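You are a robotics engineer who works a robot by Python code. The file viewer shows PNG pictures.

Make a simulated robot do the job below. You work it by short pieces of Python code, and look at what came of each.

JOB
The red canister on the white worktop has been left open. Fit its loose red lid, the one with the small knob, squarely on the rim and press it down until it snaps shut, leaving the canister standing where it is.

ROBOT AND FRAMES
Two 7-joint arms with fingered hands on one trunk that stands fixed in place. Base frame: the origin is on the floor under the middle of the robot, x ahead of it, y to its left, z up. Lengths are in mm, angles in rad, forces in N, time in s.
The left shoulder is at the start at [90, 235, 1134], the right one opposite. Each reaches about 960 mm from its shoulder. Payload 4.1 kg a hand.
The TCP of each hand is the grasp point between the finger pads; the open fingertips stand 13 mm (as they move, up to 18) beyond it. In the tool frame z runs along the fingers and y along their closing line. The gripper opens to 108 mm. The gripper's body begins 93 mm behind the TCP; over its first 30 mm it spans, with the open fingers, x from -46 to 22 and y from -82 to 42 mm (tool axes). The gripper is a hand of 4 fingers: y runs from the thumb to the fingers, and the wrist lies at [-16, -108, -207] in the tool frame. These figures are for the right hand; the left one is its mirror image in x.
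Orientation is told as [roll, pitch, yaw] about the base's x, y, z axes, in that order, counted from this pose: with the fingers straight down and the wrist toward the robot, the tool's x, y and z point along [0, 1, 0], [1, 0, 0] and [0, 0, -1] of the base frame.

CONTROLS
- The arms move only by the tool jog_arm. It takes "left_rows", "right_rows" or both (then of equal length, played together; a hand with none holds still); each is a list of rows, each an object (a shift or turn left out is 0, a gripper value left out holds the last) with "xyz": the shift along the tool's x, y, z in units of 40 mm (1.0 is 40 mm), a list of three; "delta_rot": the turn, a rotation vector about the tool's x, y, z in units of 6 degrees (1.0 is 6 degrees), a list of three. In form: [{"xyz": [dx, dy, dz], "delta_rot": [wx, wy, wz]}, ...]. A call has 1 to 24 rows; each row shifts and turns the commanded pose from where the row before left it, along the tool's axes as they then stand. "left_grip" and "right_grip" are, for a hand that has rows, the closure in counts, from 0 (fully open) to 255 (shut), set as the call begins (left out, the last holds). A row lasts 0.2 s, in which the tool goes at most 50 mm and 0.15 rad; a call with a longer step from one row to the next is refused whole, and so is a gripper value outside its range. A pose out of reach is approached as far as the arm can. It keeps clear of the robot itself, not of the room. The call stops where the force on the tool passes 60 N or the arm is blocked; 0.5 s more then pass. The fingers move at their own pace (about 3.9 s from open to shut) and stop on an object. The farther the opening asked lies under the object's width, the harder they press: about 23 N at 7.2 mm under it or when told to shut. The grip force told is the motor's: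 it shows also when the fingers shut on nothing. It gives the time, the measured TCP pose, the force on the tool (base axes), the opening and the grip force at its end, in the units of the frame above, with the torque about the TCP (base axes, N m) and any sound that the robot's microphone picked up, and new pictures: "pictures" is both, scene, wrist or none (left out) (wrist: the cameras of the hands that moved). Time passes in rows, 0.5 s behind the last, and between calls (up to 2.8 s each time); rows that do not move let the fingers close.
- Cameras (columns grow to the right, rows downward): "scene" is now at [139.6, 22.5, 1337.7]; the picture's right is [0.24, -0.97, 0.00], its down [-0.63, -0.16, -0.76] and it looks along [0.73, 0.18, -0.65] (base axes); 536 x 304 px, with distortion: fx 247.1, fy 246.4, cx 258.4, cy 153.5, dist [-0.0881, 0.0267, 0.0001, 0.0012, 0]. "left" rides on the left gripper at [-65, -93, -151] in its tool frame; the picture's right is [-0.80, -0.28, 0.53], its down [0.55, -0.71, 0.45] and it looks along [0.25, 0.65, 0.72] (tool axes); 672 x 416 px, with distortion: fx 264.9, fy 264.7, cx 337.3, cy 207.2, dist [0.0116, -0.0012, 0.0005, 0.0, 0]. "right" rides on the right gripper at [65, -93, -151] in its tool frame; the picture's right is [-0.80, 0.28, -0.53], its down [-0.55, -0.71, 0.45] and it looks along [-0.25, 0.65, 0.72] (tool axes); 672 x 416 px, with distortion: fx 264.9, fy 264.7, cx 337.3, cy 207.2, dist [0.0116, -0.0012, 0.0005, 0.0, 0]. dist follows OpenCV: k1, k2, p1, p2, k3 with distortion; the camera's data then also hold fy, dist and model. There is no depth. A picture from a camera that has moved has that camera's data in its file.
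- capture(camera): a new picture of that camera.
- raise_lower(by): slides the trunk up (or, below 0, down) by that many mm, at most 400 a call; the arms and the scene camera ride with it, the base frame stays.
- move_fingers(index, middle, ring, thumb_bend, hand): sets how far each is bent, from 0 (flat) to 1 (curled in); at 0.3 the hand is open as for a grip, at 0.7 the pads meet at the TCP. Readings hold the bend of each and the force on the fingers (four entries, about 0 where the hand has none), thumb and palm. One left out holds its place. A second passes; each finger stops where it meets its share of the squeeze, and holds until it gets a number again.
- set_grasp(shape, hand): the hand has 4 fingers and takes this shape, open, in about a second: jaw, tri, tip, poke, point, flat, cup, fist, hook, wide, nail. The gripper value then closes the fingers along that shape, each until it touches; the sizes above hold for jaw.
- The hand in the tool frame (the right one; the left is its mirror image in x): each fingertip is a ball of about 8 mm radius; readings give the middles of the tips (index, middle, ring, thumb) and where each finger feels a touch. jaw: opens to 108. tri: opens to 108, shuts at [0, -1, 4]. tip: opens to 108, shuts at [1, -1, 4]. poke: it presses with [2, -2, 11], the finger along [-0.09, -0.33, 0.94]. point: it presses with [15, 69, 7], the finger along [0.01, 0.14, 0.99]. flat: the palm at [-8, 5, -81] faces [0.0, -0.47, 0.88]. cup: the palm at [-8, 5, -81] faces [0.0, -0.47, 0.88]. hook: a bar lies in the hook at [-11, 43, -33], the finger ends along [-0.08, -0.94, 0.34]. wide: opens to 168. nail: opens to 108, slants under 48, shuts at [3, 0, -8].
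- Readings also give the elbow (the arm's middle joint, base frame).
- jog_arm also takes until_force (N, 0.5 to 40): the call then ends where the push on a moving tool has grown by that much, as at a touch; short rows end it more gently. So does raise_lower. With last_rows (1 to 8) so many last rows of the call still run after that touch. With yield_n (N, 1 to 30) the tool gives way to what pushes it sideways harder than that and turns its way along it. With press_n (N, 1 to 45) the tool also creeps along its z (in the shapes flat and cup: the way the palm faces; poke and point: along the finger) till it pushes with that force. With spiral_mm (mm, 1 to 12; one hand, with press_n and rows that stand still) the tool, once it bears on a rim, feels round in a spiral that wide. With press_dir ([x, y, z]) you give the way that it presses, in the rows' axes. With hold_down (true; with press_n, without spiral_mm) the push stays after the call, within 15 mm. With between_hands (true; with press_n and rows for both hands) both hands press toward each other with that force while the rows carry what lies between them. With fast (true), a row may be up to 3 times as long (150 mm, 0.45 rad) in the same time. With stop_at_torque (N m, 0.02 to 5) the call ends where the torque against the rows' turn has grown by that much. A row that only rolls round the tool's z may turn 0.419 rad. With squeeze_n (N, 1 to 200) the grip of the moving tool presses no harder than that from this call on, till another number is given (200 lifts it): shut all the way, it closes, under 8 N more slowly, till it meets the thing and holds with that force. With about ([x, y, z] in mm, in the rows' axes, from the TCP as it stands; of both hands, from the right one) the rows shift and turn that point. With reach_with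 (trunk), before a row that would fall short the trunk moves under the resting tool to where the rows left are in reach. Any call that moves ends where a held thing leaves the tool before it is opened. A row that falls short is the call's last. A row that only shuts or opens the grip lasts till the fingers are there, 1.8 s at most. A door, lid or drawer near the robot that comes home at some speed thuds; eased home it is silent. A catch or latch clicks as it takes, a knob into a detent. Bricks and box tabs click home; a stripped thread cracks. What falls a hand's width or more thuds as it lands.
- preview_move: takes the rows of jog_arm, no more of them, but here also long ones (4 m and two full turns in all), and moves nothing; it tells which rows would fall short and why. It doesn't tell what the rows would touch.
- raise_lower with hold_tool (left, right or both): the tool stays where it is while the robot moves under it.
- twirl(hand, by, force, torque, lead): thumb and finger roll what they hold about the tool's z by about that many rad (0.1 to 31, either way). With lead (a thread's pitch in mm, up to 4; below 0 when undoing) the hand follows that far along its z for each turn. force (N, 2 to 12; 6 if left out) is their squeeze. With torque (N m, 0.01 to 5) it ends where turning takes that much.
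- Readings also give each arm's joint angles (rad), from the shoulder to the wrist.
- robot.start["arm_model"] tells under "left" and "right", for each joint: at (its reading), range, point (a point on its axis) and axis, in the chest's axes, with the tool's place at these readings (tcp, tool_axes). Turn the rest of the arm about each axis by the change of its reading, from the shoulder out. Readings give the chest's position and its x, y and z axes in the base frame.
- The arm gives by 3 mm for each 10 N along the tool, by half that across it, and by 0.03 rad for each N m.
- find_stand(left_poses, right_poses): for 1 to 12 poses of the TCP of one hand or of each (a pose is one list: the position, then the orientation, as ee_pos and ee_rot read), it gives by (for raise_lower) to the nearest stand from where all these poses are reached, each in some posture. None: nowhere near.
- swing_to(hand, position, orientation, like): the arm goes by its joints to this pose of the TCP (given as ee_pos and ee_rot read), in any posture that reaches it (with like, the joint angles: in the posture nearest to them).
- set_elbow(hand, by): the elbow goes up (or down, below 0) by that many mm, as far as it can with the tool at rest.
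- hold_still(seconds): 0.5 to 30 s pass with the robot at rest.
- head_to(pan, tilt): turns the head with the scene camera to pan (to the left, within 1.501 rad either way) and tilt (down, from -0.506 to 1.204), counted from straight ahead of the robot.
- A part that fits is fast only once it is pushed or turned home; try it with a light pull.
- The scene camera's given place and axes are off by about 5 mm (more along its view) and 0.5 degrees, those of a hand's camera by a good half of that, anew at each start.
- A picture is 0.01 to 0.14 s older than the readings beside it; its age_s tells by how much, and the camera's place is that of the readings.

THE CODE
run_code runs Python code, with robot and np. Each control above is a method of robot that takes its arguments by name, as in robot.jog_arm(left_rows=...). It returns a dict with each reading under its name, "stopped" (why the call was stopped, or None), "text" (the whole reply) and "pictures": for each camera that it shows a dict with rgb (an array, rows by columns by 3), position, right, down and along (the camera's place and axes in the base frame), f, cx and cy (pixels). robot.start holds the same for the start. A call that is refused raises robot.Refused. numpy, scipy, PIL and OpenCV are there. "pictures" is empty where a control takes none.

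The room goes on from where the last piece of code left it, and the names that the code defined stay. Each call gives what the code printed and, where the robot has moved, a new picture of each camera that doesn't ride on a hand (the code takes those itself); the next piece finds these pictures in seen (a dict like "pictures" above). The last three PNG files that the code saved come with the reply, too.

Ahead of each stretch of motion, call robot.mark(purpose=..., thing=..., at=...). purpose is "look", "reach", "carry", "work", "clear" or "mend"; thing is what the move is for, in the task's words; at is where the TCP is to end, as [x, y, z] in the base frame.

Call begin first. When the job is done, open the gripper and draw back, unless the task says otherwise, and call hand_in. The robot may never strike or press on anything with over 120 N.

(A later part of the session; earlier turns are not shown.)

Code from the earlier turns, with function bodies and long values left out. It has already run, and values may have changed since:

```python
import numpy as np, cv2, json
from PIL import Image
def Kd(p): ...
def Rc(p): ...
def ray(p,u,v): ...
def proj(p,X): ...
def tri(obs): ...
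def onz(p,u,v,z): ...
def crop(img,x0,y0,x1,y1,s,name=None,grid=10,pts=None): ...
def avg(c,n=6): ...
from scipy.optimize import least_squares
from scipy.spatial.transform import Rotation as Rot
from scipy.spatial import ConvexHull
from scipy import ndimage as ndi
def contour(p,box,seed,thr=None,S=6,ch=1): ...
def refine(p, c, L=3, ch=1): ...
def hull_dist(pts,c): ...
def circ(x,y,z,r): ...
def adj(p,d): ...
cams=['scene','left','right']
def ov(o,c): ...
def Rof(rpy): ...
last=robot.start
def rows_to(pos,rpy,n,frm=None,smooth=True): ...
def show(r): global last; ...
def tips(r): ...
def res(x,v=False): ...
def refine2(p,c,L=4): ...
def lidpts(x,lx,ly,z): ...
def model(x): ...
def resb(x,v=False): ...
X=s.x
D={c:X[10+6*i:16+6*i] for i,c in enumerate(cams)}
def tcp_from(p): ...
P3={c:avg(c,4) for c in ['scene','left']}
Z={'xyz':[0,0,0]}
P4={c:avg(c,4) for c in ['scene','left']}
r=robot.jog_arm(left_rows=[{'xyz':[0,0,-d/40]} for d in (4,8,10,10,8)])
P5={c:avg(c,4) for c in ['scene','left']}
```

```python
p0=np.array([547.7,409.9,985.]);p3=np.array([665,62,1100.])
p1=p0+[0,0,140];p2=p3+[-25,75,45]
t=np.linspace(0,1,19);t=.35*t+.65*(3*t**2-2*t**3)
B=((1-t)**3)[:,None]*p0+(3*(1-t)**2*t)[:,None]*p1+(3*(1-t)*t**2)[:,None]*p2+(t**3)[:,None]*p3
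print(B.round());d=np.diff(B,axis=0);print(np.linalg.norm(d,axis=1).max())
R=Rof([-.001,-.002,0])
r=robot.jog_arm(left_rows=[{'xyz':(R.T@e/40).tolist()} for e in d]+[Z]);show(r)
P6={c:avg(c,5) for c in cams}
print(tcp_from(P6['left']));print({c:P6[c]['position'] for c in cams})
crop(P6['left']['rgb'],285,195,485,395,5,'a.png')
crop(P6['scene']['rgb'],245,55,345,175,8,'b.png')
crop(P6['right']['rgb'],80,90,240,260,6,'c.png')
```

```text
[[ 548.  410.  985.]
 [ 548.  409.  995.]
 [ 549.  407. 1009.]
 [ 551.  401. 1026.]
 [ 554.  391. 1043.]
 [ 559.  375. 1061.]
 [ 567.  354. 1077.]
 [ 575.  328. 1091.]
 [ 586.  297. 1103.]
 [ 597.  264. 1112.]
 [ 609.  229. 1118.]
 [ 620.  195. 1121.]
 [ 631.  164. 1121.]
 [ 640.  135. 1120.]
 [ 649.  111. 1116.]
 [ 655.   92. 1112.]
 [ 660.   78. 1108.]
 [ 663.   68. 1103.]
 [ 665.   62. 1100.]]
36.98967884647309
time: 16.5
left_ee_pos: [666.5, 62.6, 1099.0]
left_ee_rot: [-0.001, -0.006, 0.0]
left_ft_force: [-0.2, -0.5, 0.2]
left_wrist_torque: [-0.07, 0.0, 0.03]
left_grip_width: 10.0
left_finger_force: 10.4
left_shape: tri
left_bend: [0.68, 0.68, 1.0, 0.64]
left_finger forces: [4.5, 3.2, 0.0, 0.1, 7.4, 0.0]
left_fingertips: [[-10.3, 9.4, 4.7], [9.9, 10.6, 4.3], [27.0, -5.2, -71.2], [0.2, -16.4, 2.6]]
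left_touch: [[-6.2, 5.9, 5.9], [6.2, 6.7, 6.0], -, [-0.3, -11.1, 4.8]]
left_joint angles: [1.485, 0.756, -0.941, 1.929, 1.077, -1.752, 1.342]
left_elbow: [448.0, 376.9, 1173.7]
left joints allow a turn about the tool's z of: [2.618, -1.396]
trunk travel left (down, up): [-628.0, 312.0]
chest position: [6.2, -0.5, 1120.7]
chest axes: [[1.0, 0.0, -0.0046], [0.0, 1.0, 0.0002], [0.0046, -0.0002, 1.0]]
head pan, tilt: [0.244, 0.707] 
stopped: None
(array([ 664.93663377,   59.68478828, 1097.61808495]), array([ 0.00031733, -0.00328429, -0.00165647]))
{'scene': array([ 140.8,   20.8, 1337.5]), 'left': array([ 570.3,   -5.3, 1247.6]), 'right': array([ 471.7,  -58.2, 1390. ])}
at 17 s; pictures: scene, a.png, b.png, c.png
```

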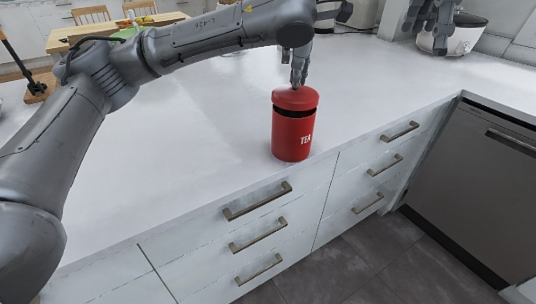

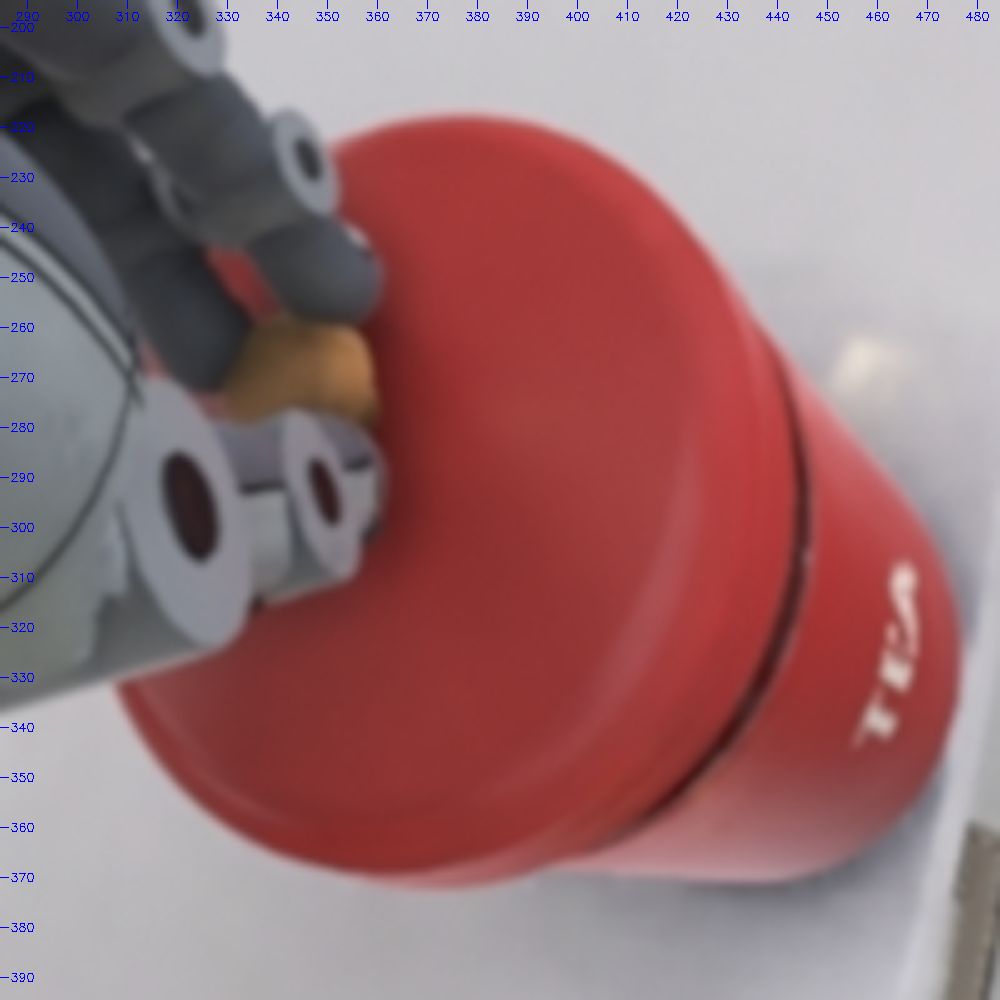

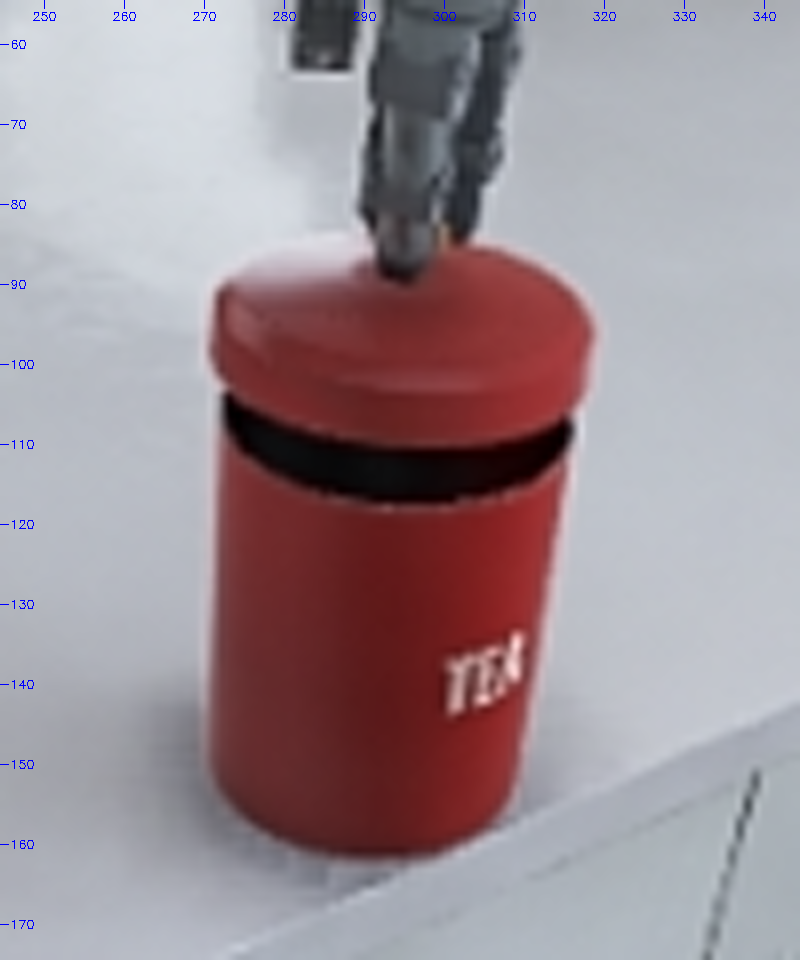

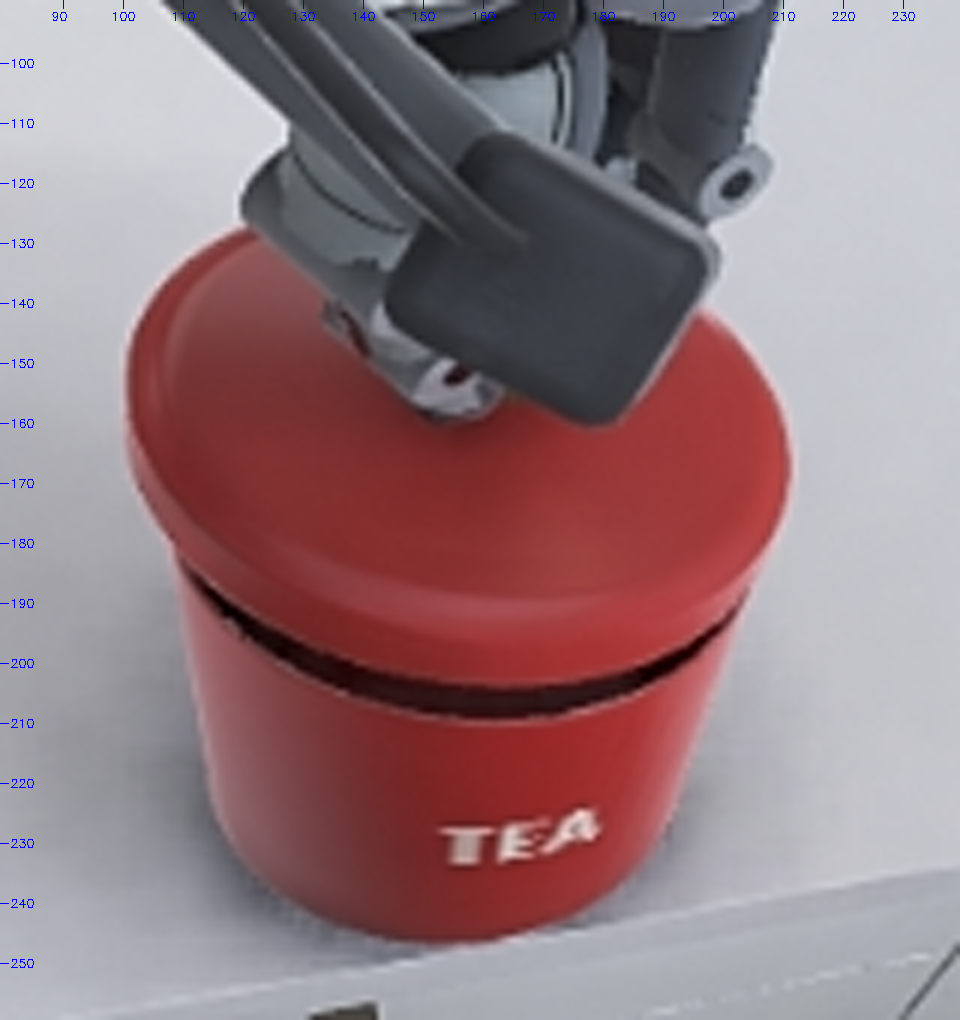

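```python
CAN=X[:5].copy()
def lid3(l,shape):
    lr,h1,h2,dr=shape
    R=Rot.from_rotvec([l[3],l[4],0]).as_matrix()
    f=lambda z,r: circ(0,0,z,r)@R.T+l[:3]
    return f(0,lr),np.vstack([f(0,lr),f(h1,lr),f(h2,lr-dr)])
def can3():
    cx,cy,zt,r,H=CAN
    return circ(cx,cy,zt+H,r-1.0),np.vstack([circ(cx,cy,zt+1,r),circ(cx,cy,zt+H,r)])
def hull_samples(pts,step=1.5):
    h=pts[ConvexHull(pts).vertices];h=np.vstack([h,h[:1]])
    L=np.r_[0,np.cumsum(np.linalg.norm(np.diff(h,axis=0),axis=1))];s=np.arange(0,L[-1],step)
    c=np.c_[np.interp(s,L,h[:,0]),np.interp(s,L,h[:,1])]
    t=np.roll(c,-1,0)-np.roll(c,1,0);t/=np.linalg.norm(t,axis=1)[:,None]
    return c,np.c_[t[:,1],-t[:,0]]
def snap(p,c,n,L,mode):
    im=p['rgb'].astype(float)
    g={'sil':im[...,1]+im[...,2],'todark':-im[...,0],'fromdark':im[...,0]}[mode]
    co=ndi.spline_filter(g,3);s=np.arange(-L,L+.01,.1);out=[]
    for q,nn in zip(c,n):
        pts=q+s[:,None]*nn
        v=ndi.map_coordinates(co,[pts[:,1],pts[:,0]],order=3,prefilter=False,mode='mirror')
        d=ndi.gaussian_filter1d(np.gradient(v),4);i=np.argmax(d)
        if 0<i<len(s)-1 and d[i]>1.0: out.append(q+s[i]*nn)
    return np.array(out).reshape(-1,2)
occ={'scene':lambda c:(c[:,1]<90)&(c[:,0]<305),
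     'right':lambda c:(c[:,0]>118)&(c[:,0]<199)&(c[:,1]<160),
     'left':lambda c:((c[:,0]<354)&(c[:,1]<336))}
def fit(PP,l0,occ,shape0=(55.5,14,19.2,6),rim=True,D0=None):
    D0=D0 or D
    x=np.r_[l0,shape0,np.concatenate([D0[c] for c in cams])];xp=x.copy()
    for L in (3,2,1.5):
        E={}
        for i,c in enumerate(cams):
            q=adj(PP[c],x[9+6*i:15+6*i]);lb,lh=[proj(q,a) for a in lid3(x[:5],x[5:9])];cr,chh=[proj(q,a) for a in can3()]
            s,n=hull_samples(lh);k=(hull_dist(chh,s)>1)&~occ[c](s);E[c,'lh']=snap(PP[c],s[k],n[k],L,'sil')
            s,n=hull_samples(chh);k=(hull_dist(lh,s)>2)&~occ[c](s);E[c,'ch']=snap(PP[c],s[k],n[k],L,'sil')
            if rim:
                s,n=hull_samples(lb);k=(hull_dist(cr,s)<-1.5)&(hull_dist(lh,s)>-.1);E[c,'lb']=snap(PP[c],s[k],n[k],L,'todark')
                s,n=hull_samples(cr);k=(hull_dist(lh,s)>1.5)&(hull_dist(chh,s)<-2);E[c,'cr']=snap(PP[c],s[k],n[k],L,'fromdark')
        def f(x):
            out=[];l=lid3(x[:5],x[5:9]);cc=can3();M={'lb':l[0],'lh':l[1],'cr':cc[0],'ch':cc[1]}
            for (c,k),e in E.items():
                if len(e):
                    i=cams.index(c);out.append(hull_dist(proj(adj(PP[c],x[9+6*i:15+6*i]),M[k]),e)/(.9 if c=='left' else .5))
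            out.append((x[5:9]-xp[5:9])/[1,1.5,1.5,1.5]);out.append((x[9:]-xp[9:])/np.tile([2,2,2,.004,.004,.004],3))
            return np.concatenate(out)
        s_=least_squares(f,x,x_scale=np.r_[1,1,1,.02,.02,1,1,1,1,np.tile([1,1,1,.002,.002,.002],3)],loss='soft_l1');x=s_.x
    sd=np.sqrt(np.diag(np.linalg.inv(s_.jac.T@s_.jac)))
    print('lid - rim',(x[:3]-[CAN[0],CAN[1],CAN[2]+CAN[4]]).round(2),'tilt deg',np.degrees(x[3:5]).round(2),'shape',x[5:9].round(1),'sd',sd[:3].round(2),np.degrees(sd[3:5]).round(2),'cost',s_.cost,sum(len(e) for e in E.values()))
    print(x[9:].reshape(3,6).round(4))
    ovs={}
    for i,c in enumerate(cams):
        q=adj(PP[c],x[9+6*i:15+6*i])
        ovs[c]=[(proj(q,lid3(x[:5],x[5:9])[1]),(255,255,0)),(proj(q,can3()[1]),(0,255,255))]+[(e,(0,255,0)) for (cc,k),e in E.items() if cc==c]
    return x,ovs
x6,ovs=fit(P6,[660,61,1059,0,.03],occ)
crop(P6['left']['rgb'],285,195,485,395,5,'a.png',pts=ovs['left'])
crop(P6['scene']['rgb'],255,75,335,170,11,'b.png',pts=ovs['scene'])
crop(P6['right']['rgb'],90,115,225,255,7,'c.png',pts=ovs['right'])
```

```text
lid - rim [ 0.44  1.94 16.98] tilt deg [0.48 3.96] shape [55.2 16.7 20.5  5.4] sd [0.28 0.19 0.6 ] [0.39 0.52] cost 74.38132239416313 785
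[[-2.4546 -4.0635  0.0062  0.0007  0.0008  0.0018]
 [ 7.9713  2.1526  3.0759 -0.0033  0.0052 -0.0016]
 [-0.6646 -1.4776  4.2849  0.0004  0.0029 -0.0004]]
at 17 s; pictures: a.png, b.png, c.png
```

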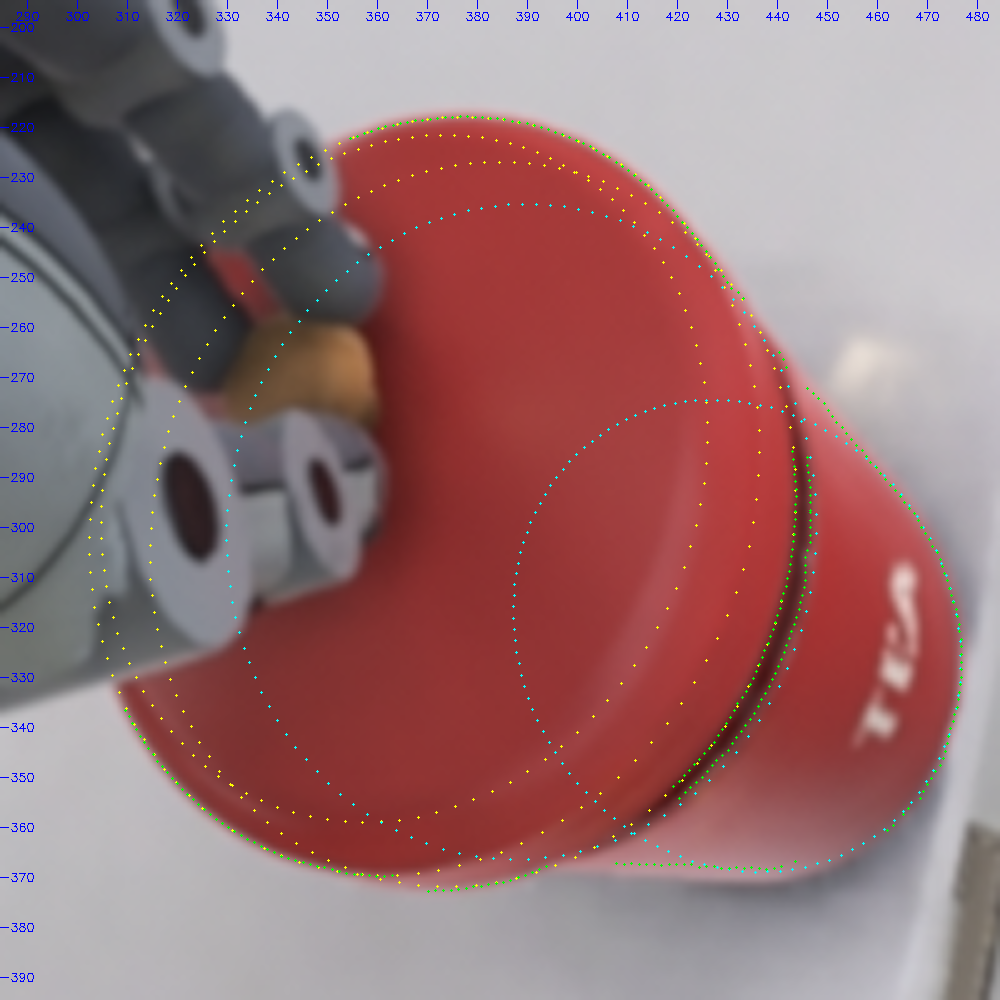

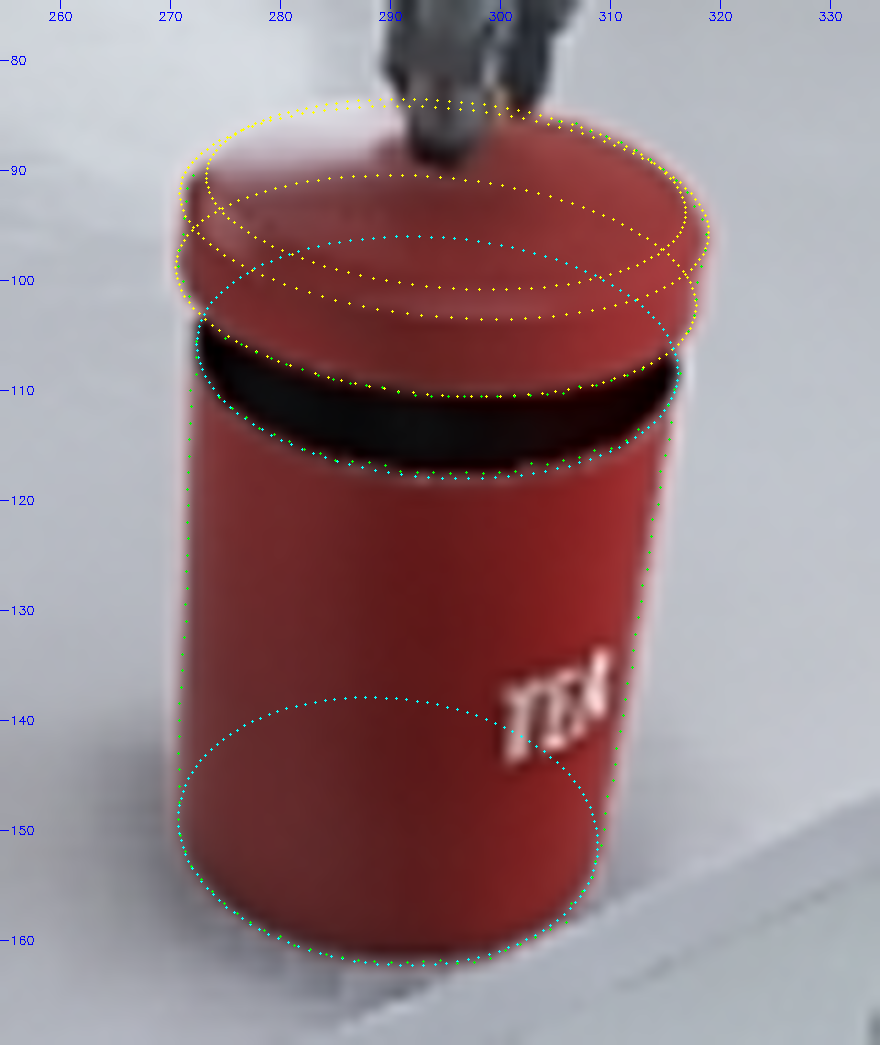

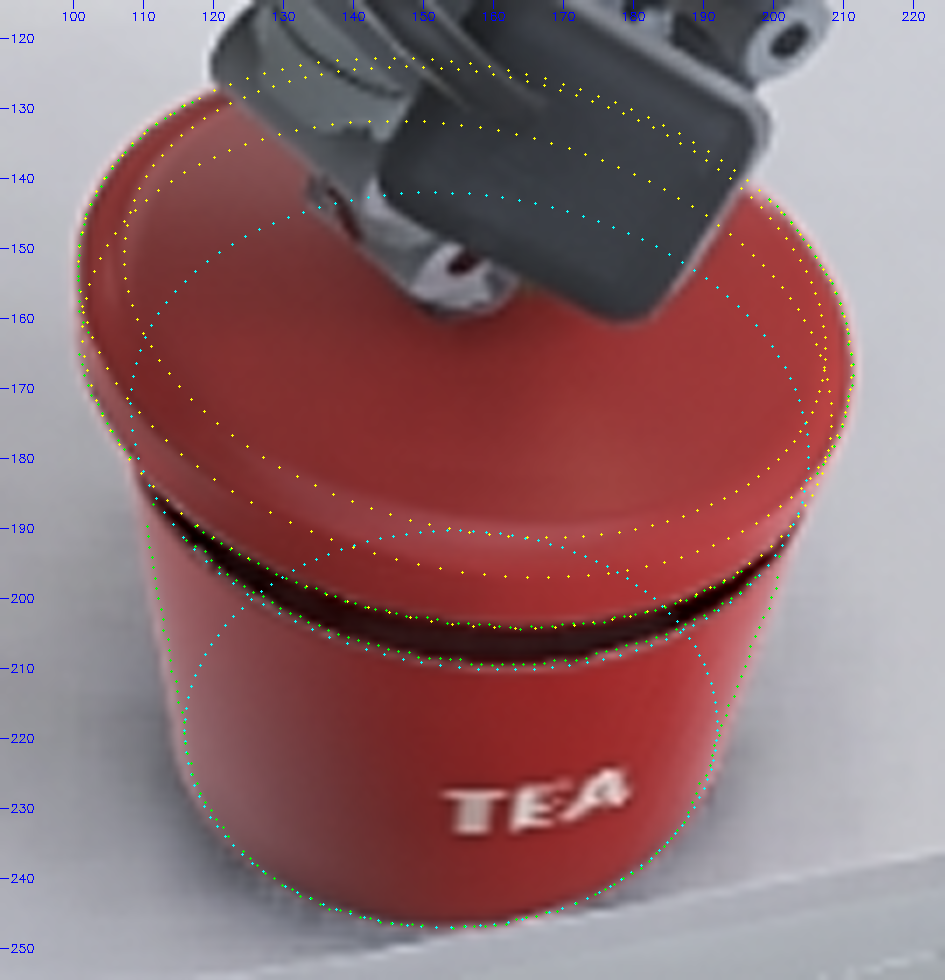

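```python
snap_g=snap
def snap_r(p,c,n,L,mode):
    if mode!='sil': return snap_g(p,c,n,L,mode)
    im=p['rgb'].astype(float); g=im[...,0]-(im[...,1]+im[...,2])/2
    g=np.clip(g,-20,200);co=ndi.spline_filter(g,3);L=max(L,2.5);s=np.arange(-L,L+.01,.1);out=[]
    for q,nn in zip(c,n):
        pts=q+s[:,None]*nn
        v=ndi.map_coordinates(co,[pts[:,1],pts[:,0]],order=3,prefilter=False,mode='mirror')
        d=-ndi.gaussian_filter1d(np.gradient(v),4);i=np.argmax(d)
        if 0<i<len(s)-1 and d[i]>.5: out.append(q+s[i]*nn)
    return np.array(out).reshape(-1,2)
snap=snap_r
x6r,ovs=fit(P6,x6[:5],occ,shape0=(55.5,16,20,5.5))
crop(P6['left']['rgb'],285,195,485,395,5,'a.png',pts=ovs['left'])
crop(P6['right']['rgb'],90,115,225,255,7,'c.png',pts=ovs['right'])
# tilt from hand camera + scene at stages 3,4,5 (same shape)
def fit_lid(PP,l0,shape,occ2,sn):
    x=np.array(l0,float)
    for L in (4,2.5,2):
        E={}
        for c in occ2:
            s,n=hull_samples(proj(adj(PP[c],D[c]),lid3(x,shape)[1]));k=~occ2[c](s);E[c]=sn(PP[c],s[k],n[k],L,'sil')
        x=least_squares(lambda x:np.concatenate([hull_dist(proj(adj(PP[c],D[c]),lid3(x,shape)[1]),e)/.5 for c,e in E.items()]),x,x_scale=[1,1,1,.02,.02],loss='soft_l1').x
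    return np.r_[x[:3],np.degrees(x[3:])].round(2)
for sn,sh in ((snap_g,x6[5:9]),(snap_r,x6r[5:9])):
    for nm,PP,l0,vv in (('3',P3,[548,409,903,0,0],148),('4',P4,[543,409,903,0,0],148),('5',P5,[542,409,943,0,0],137)):
        print(nm,fit_lid(PP,l0,sh,{'left':lambda c:(c[:,0]<354)&(c[:,1]<348),'scene':lambda c:(c[:,1]<vv)&(c[:,0]>133)&(c[:,0]<163)},sn))
snap=snap_g
```

```text
lid - rim [-0.37  1.32 15.39] tilt deg [-0.12  4.55] shape [54.  16.1 20.9  4.8] sd [0.26 0.17 0.54] [0.37 0.47] cost 58.01355699869938 833
[[ 3.5785 -3.7401  0.5731  0.      0.0083  0.0021]
 [ 8.8751  4.3845 -3.3142 -0.0097  0.0028 -0.0007]
 [ 5.179   2.8974 -3.7116 -0.0059  0.0087  0.0004]]
3 [548.56 410.3  901.87  -0.91   0.52]
4 [542.72 411.22 901.18  -0.99   0.71]
5 [541.99 411.45 941.39  -0.49   3.65]
3 [545.9  408.42 906.9   -1.08   0.99]
4 [540.39 409.43 906.1   -0.92   0.75]
5 [540.3  410.05 945.58   0.12   2.82]
at 17 s; pictures: a.png, c.png
```

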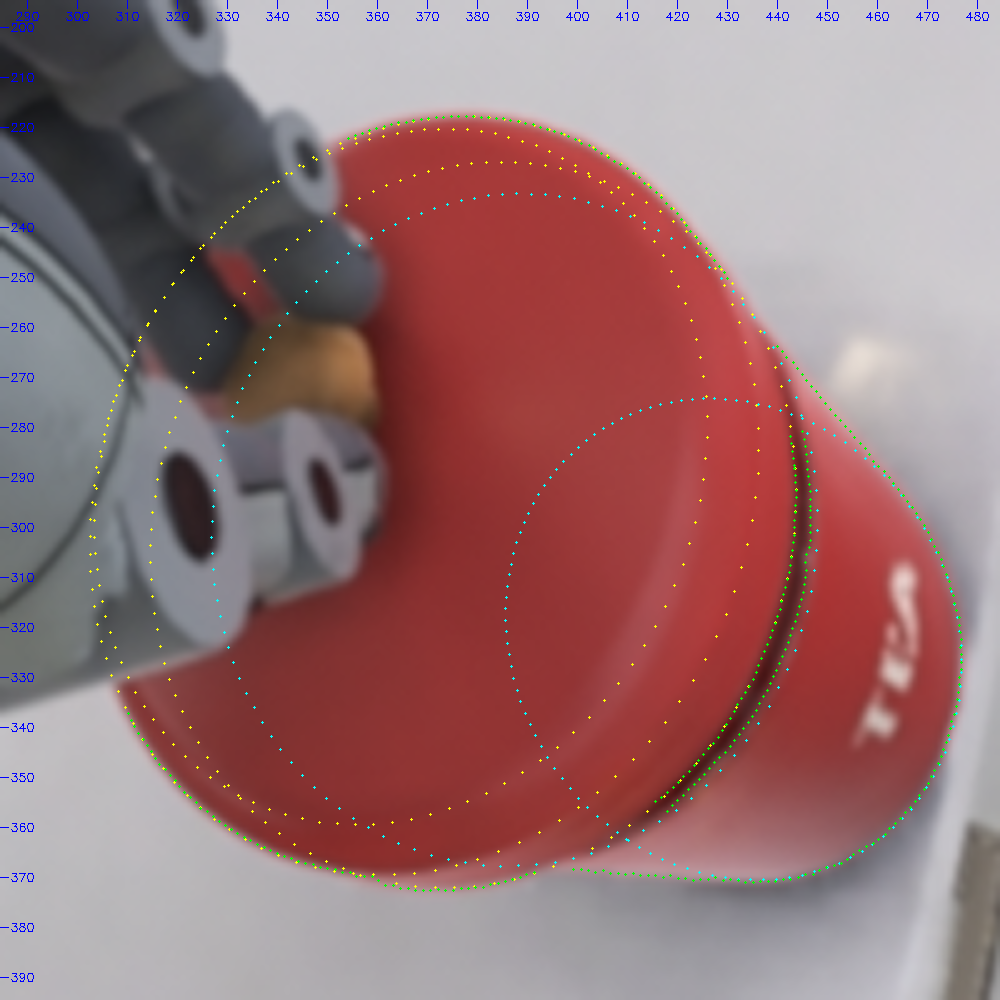

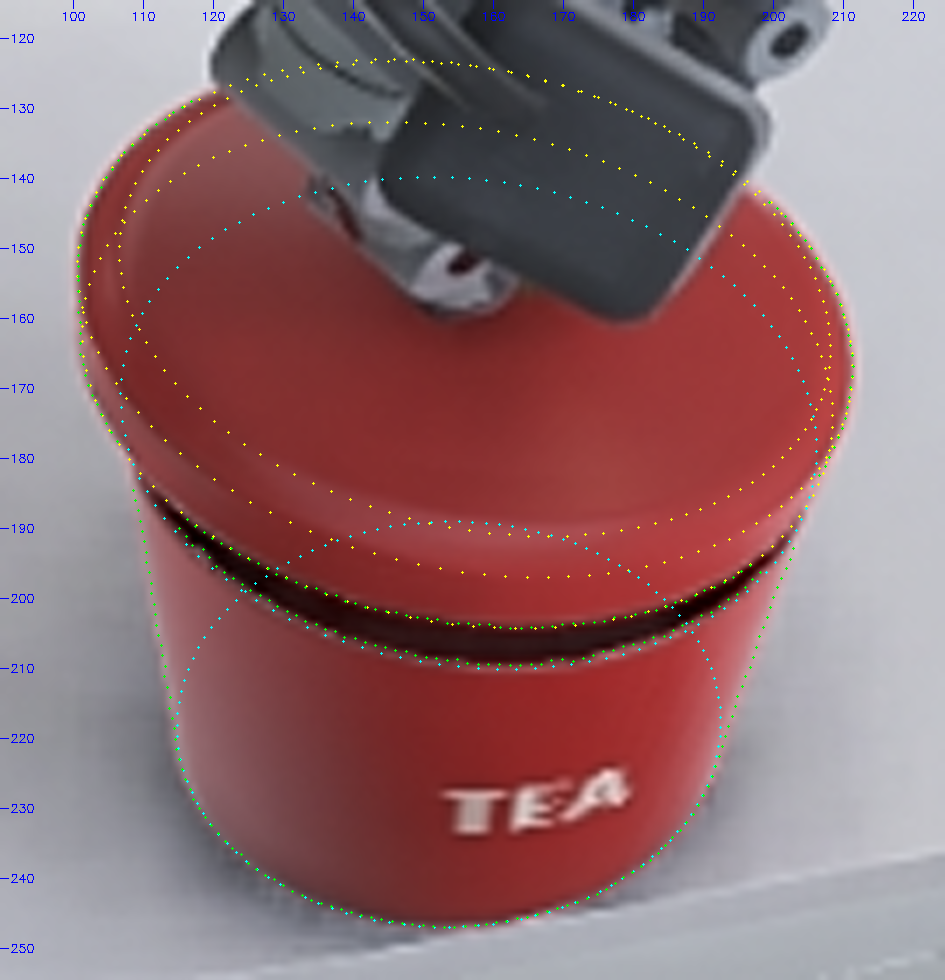

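```python
def rel_rows(d,w,n):
    R=Rof(last['left_ee_rot']);wt=R.T@np.array(w,float);rows=[]
    for i in range(n):
        Ri=R@Rot.from_rotvec(wt*i/n).as_matrix()
        rows.append({'xyz':(Ri.T@np.array(d,float)/n/40).tolist(),'delta_rot':(wt/n/np.radians(6)).tolist()})
    return rows
w=np.radians([-.4,-3.4,0]);arm=np.array([5.5,-1,41.])
d=np.array([0,-1.5,-10.5])+Rot.from_rotvec(w).apply(arm)-arm;print(d)
robot.mark(purpose='carry',thing='red lid',at=(np.array(last['left_ee_pos'])+d).round().tolist())
r=robot.jog_arm(left_rows=rel_rows(d,w,4),until_force=3);show(r)
P7={c:avg(c,5) for c in cams}
l0=[CAN[0],CAN[1],CAN[2]+CAN[4]+6,0,0]
snap=snap_g;x7,ovs=fit(P7,l0,occ,shape0=(55,16,20.5,5.3))
snap=snap_r;x7r,ovs=fit(P7,l0,occ,shape0=(55,16,20.5,5.3))
crop(P7['left']['rgb'],285,195,485,395,5,'a.png',pts=ovs['left'])
crop(P7['scene']['rgb'],255,75,335,170,11,'b.png',pts=ovs['scene'])
crop(P7['right']['rgb'],90,115,225,255,7,'c.png',pts=ovs['right'])
```

```text
[ -2.44142955  -1.21277299 -10.24000604]
time: 17.8
left_ee_pos: [662.6, 60.4, 1087.5]
left_ee_rot: [-0.002, -0.063, 0.0]
left_ft_force: [0.2, 0.7, -1.4]
left_wrist_torque: [-0.01, 0.01, -0.01]
left_grip_width: 10.7
left_finger_force: 11.4
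left_shape: tri
left_bend: [0.68, 0.68, 1.0, 0.63]
left_finger forces: [5.5, 4.9, 0.0, 0.0, 8.6, 0.0]
left_fingertips: [[-10.2, 9.3, 5.3], [9.9, 10.6, 4.3], [27.0, -5.2, -71.2], [0.2, -16.4, 2.6]]
left_touch: [[-5.0, 5.4, 6.4], [6.8, 5.7, 6.1], -, [0.2, -10.5, 4.9]]
left_joint angles: [1.456, 0.763, -0.962, 1.986, 0.997, -1.737, 1.381]
left_elbow: [445.6, 380.8, 1161.5]
left joints allow a turn about the tool's z of: [2.793, -1.571]
trunk travel left (down, up): [-628.0, 312.0]
chest position: [6.3, -0.6, 1120.7]
chest axes: [[1.0, 0.0, -0.0046], [0.0, 1.0, 0.0004], [0.0046, -0.0004, 1.0]]
head pan, tilt: [0.244, 0.707] 
stopped: None
lid - rim [-0.01 -1.4   6.72] tilt deg [-0.18  0.54] shape [54.8 17.1 20.9  5.1] sd [0.53 0.34 0.7 ] [0.61 0.62] cost 54.554614742636595 539
[[-3.7437 -4.3734  0.3377  0.0023 -0.0002  0.0013]
 [ 5.7617  0.2021  2.3112 -0.0023 -0.0008 -0.0019]
 [-1.8086 -1.295   2.6603  0.0005  0.0001  0.0001]]
lid - rim [ 0.37 -1.36  2.08] tilt deg [-0.8   0.75] shape [54.1 16.2 21.7  5.2] sd [0.55 0.34 1.35] [0.68 0.75] cost 31.593461668600696 531
[[ 2.16   -3.6485 -4.8169  0.0005  0.0015  0.002 ]
 [ 7.8007  2.0626 -5.4736 -0.0069 -0.0001 -0.0009]
 [ 0.7975  0.7079 -7.5045 -0.0004 -0.001   0.0002]]
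at 18 s; pictures: scene, a.png, b.png, c.png
```

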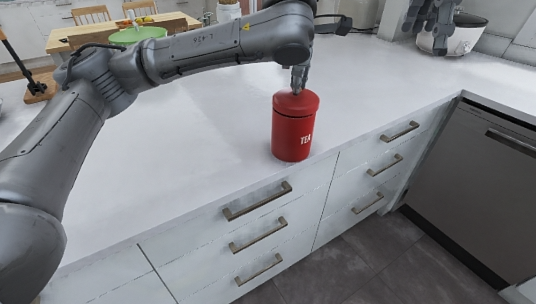

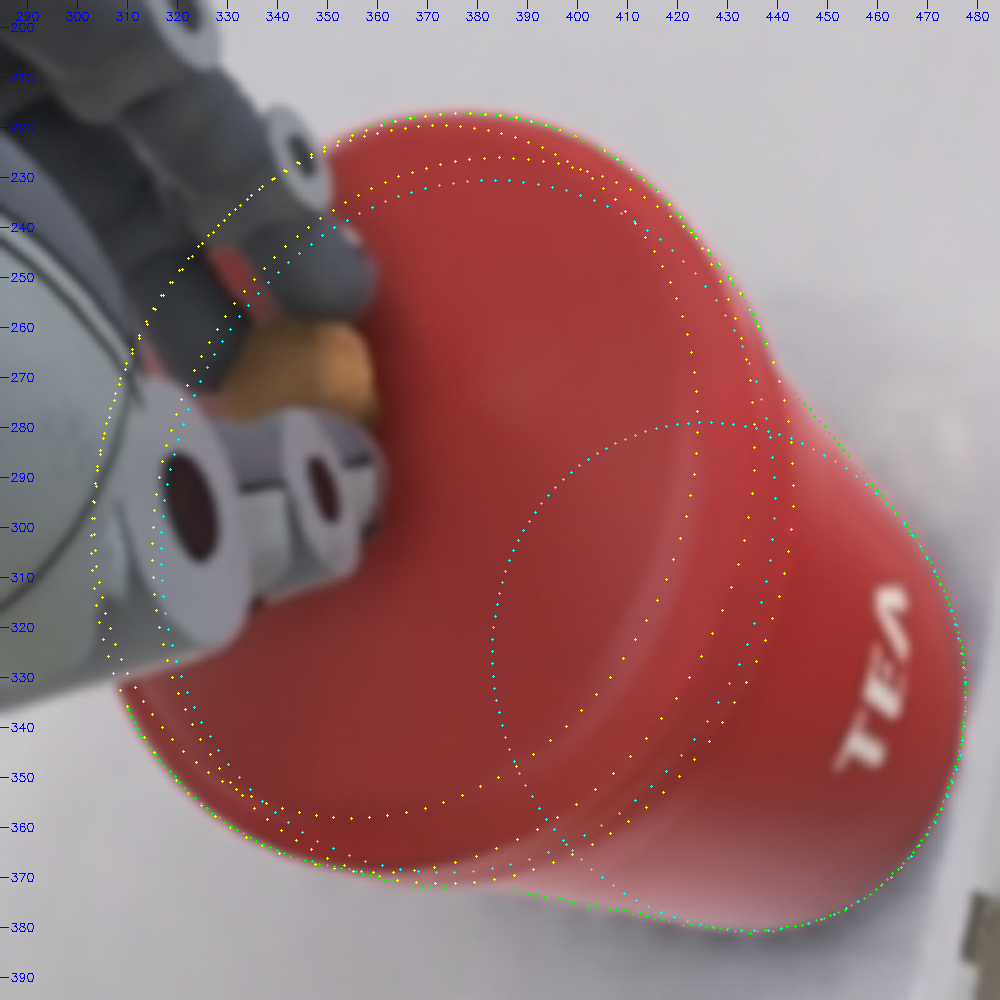

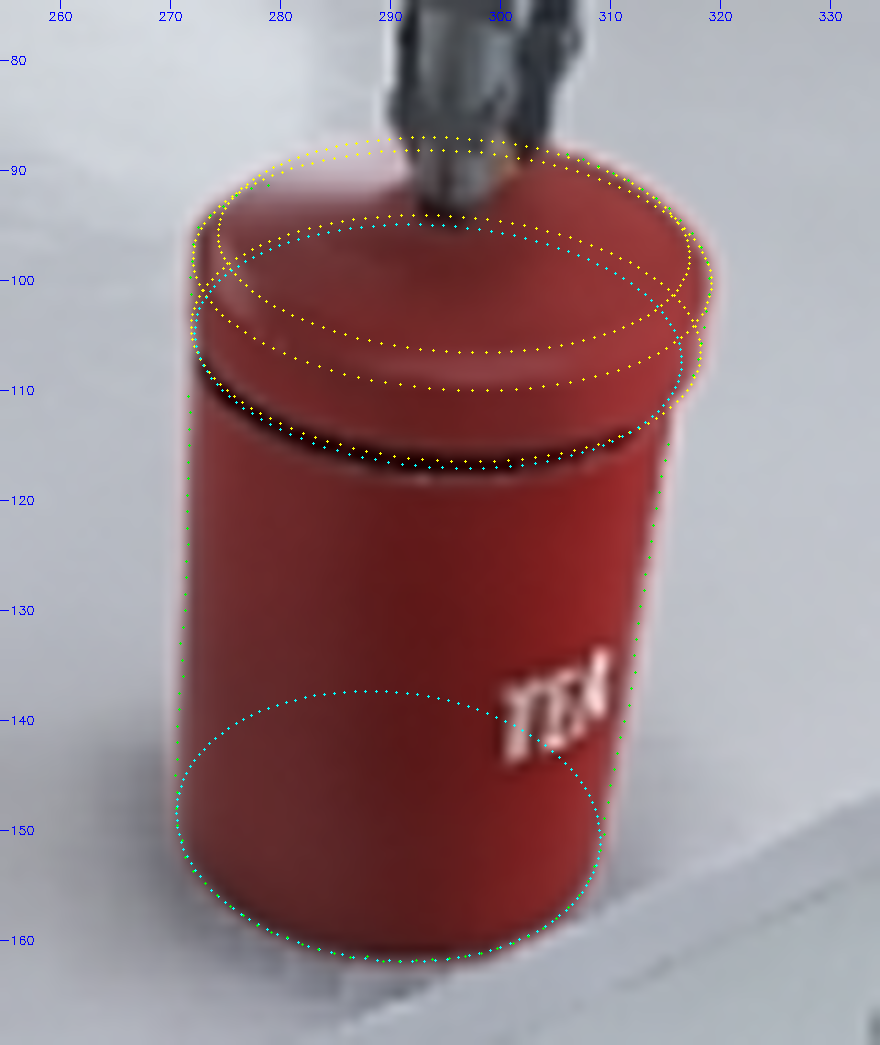

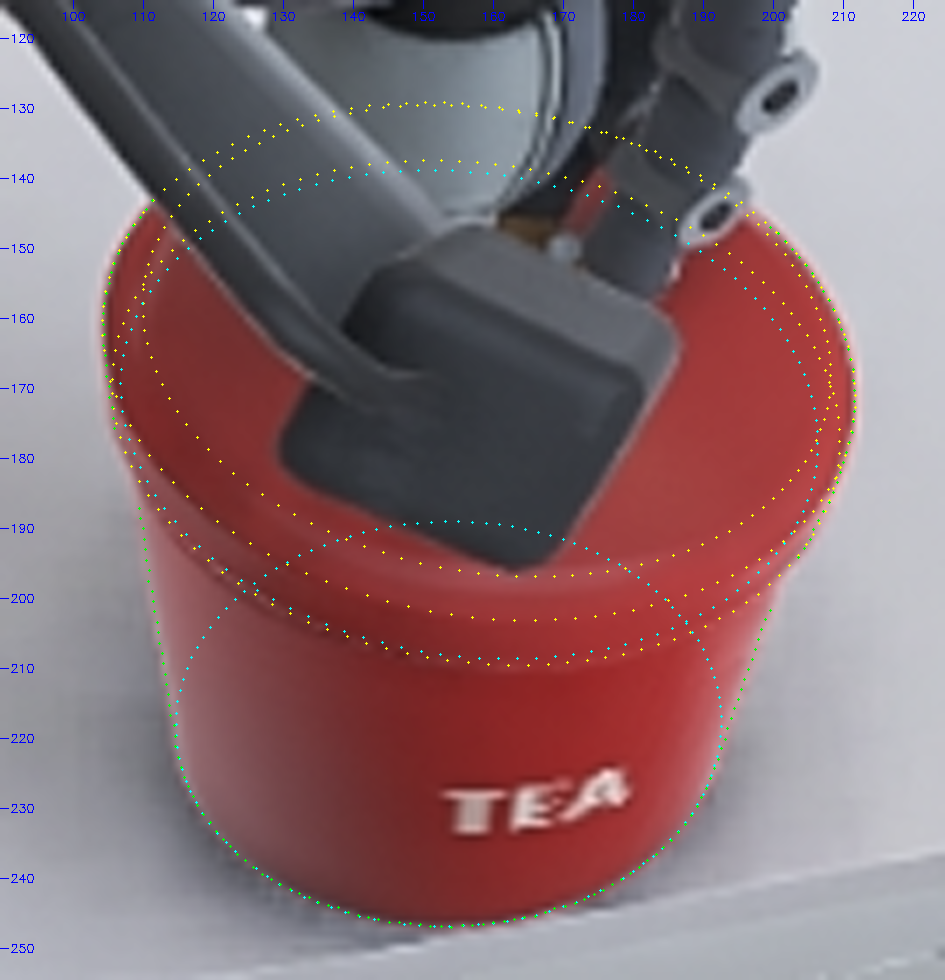

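```python
robot.mark(purpose='carry',thing='red lid',at=[662.6,61.5,1070])
r=robot.jog_arm(left_rows=rel_rows([0,1.1,-2],[0,0,0],2)+rel_rows([0,0,-21],[0,0,0],14),until_force=4);show(r)
P8={c:avg(c,5) for c in cams}
l0=[CAN[0],CAN[1],CAN[2]+CAN[4]+6+r['left_ee_pos'][2]-1087.5,0,0]
occ['right']=lambda c:(c[:,0]>110)&(c[:,0]<201)&(c[:,1]<160)
occ['scene']=lambda c:(c[:,1]<97)&(c[:,0]<306)
snap=snap_g;x8,ovs=fit(P8,l0,occ,shape0=(55,16.5,20.7,5.3),rim=False)
crop(P8['left']['rgb'],285,195,485,395,5,'a.png')
crop(P8['scene']['rgb'],255,75,335,170,11,'b.png')
crop(P8['right']['rgb'],90,115,225,255,7,'c.png',pts=ovs['right'])
```

```text
time: 21.7
left_ee_pos: [663.4, 60.8, 1068.9]
left_ee_rot: [-0.004, -0.063, 0.0]
left_ft_force: [-0.1, -0.5, 1.5]
left_wrist_torque: [-0.02, -0.03, -0.01]
left_grip_width: 10.6
left_finger_force: 12.3
left_shape: tri
left_bend: [0.68, 0.68, 1.0, 0.64]
left_finger forces: [6.3, 5.1, 0.0, 0.0, 9.2, 0.0]
left_fingertips: [[-10.2, 9.3, 5.3], [9.9, 10.6, 4.3], [27.0, -5.2, -71.2], [0.2, -16.4, 2.6]]
left_touch: [[-7.1, 5.8, 6.1], [7.0, 6.9, 5.5], -, [0.3, -10.8, 5.4]]
left_joint angles: [1.421, 0.763, -0.977, 2.004, 0.963, -1.723, 1.391]
left_elbow: [447.4, 386.0, 1146.8]
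left joints allow a turn about the tool's z of: [3.142, -1.571]
trunk travel left (down, up): [-628.0, 312.0]
chest position: [6.0, -0.6, 1120.7]
chest axes: [[1.0, 0.0, -0.0043], [0.0, 1.0, 0.0003], [0.0043, -0.0003, 1.0]]
head pan, tilt: [0.244, 0.707]
stopped in row 16 (left hand): the force on the tool changed by as much as was asked; the commanded pose now lies on the row's line, as far along as the tool got 
stopped: stopped in row 16 (left hand): the force on the tool changed by as much as was asked; the commanded pose now lies on the row's line, as far along as the tool got
lid - rim [  0.08   0.64 -13.57] tilt deg [-0.11 -0.13] shape [55.  17.5 21.5  4.8] sd [0.55 0.34 1.39] [0.81 0.87] cost 43.11881632978488 449
[[-3.6269 -3.4924  1.1005 -0.0019  0.0004  0.0027]
 [ 5.428   0.7425  1.8724 -0.0034 -0.0026 -0.0013]
 [-1.9322 -1.4688  3.5551  0.0005  0.     -0.    ]]
at 22 s; pictures: scene, a.png, b.png, c.png
```

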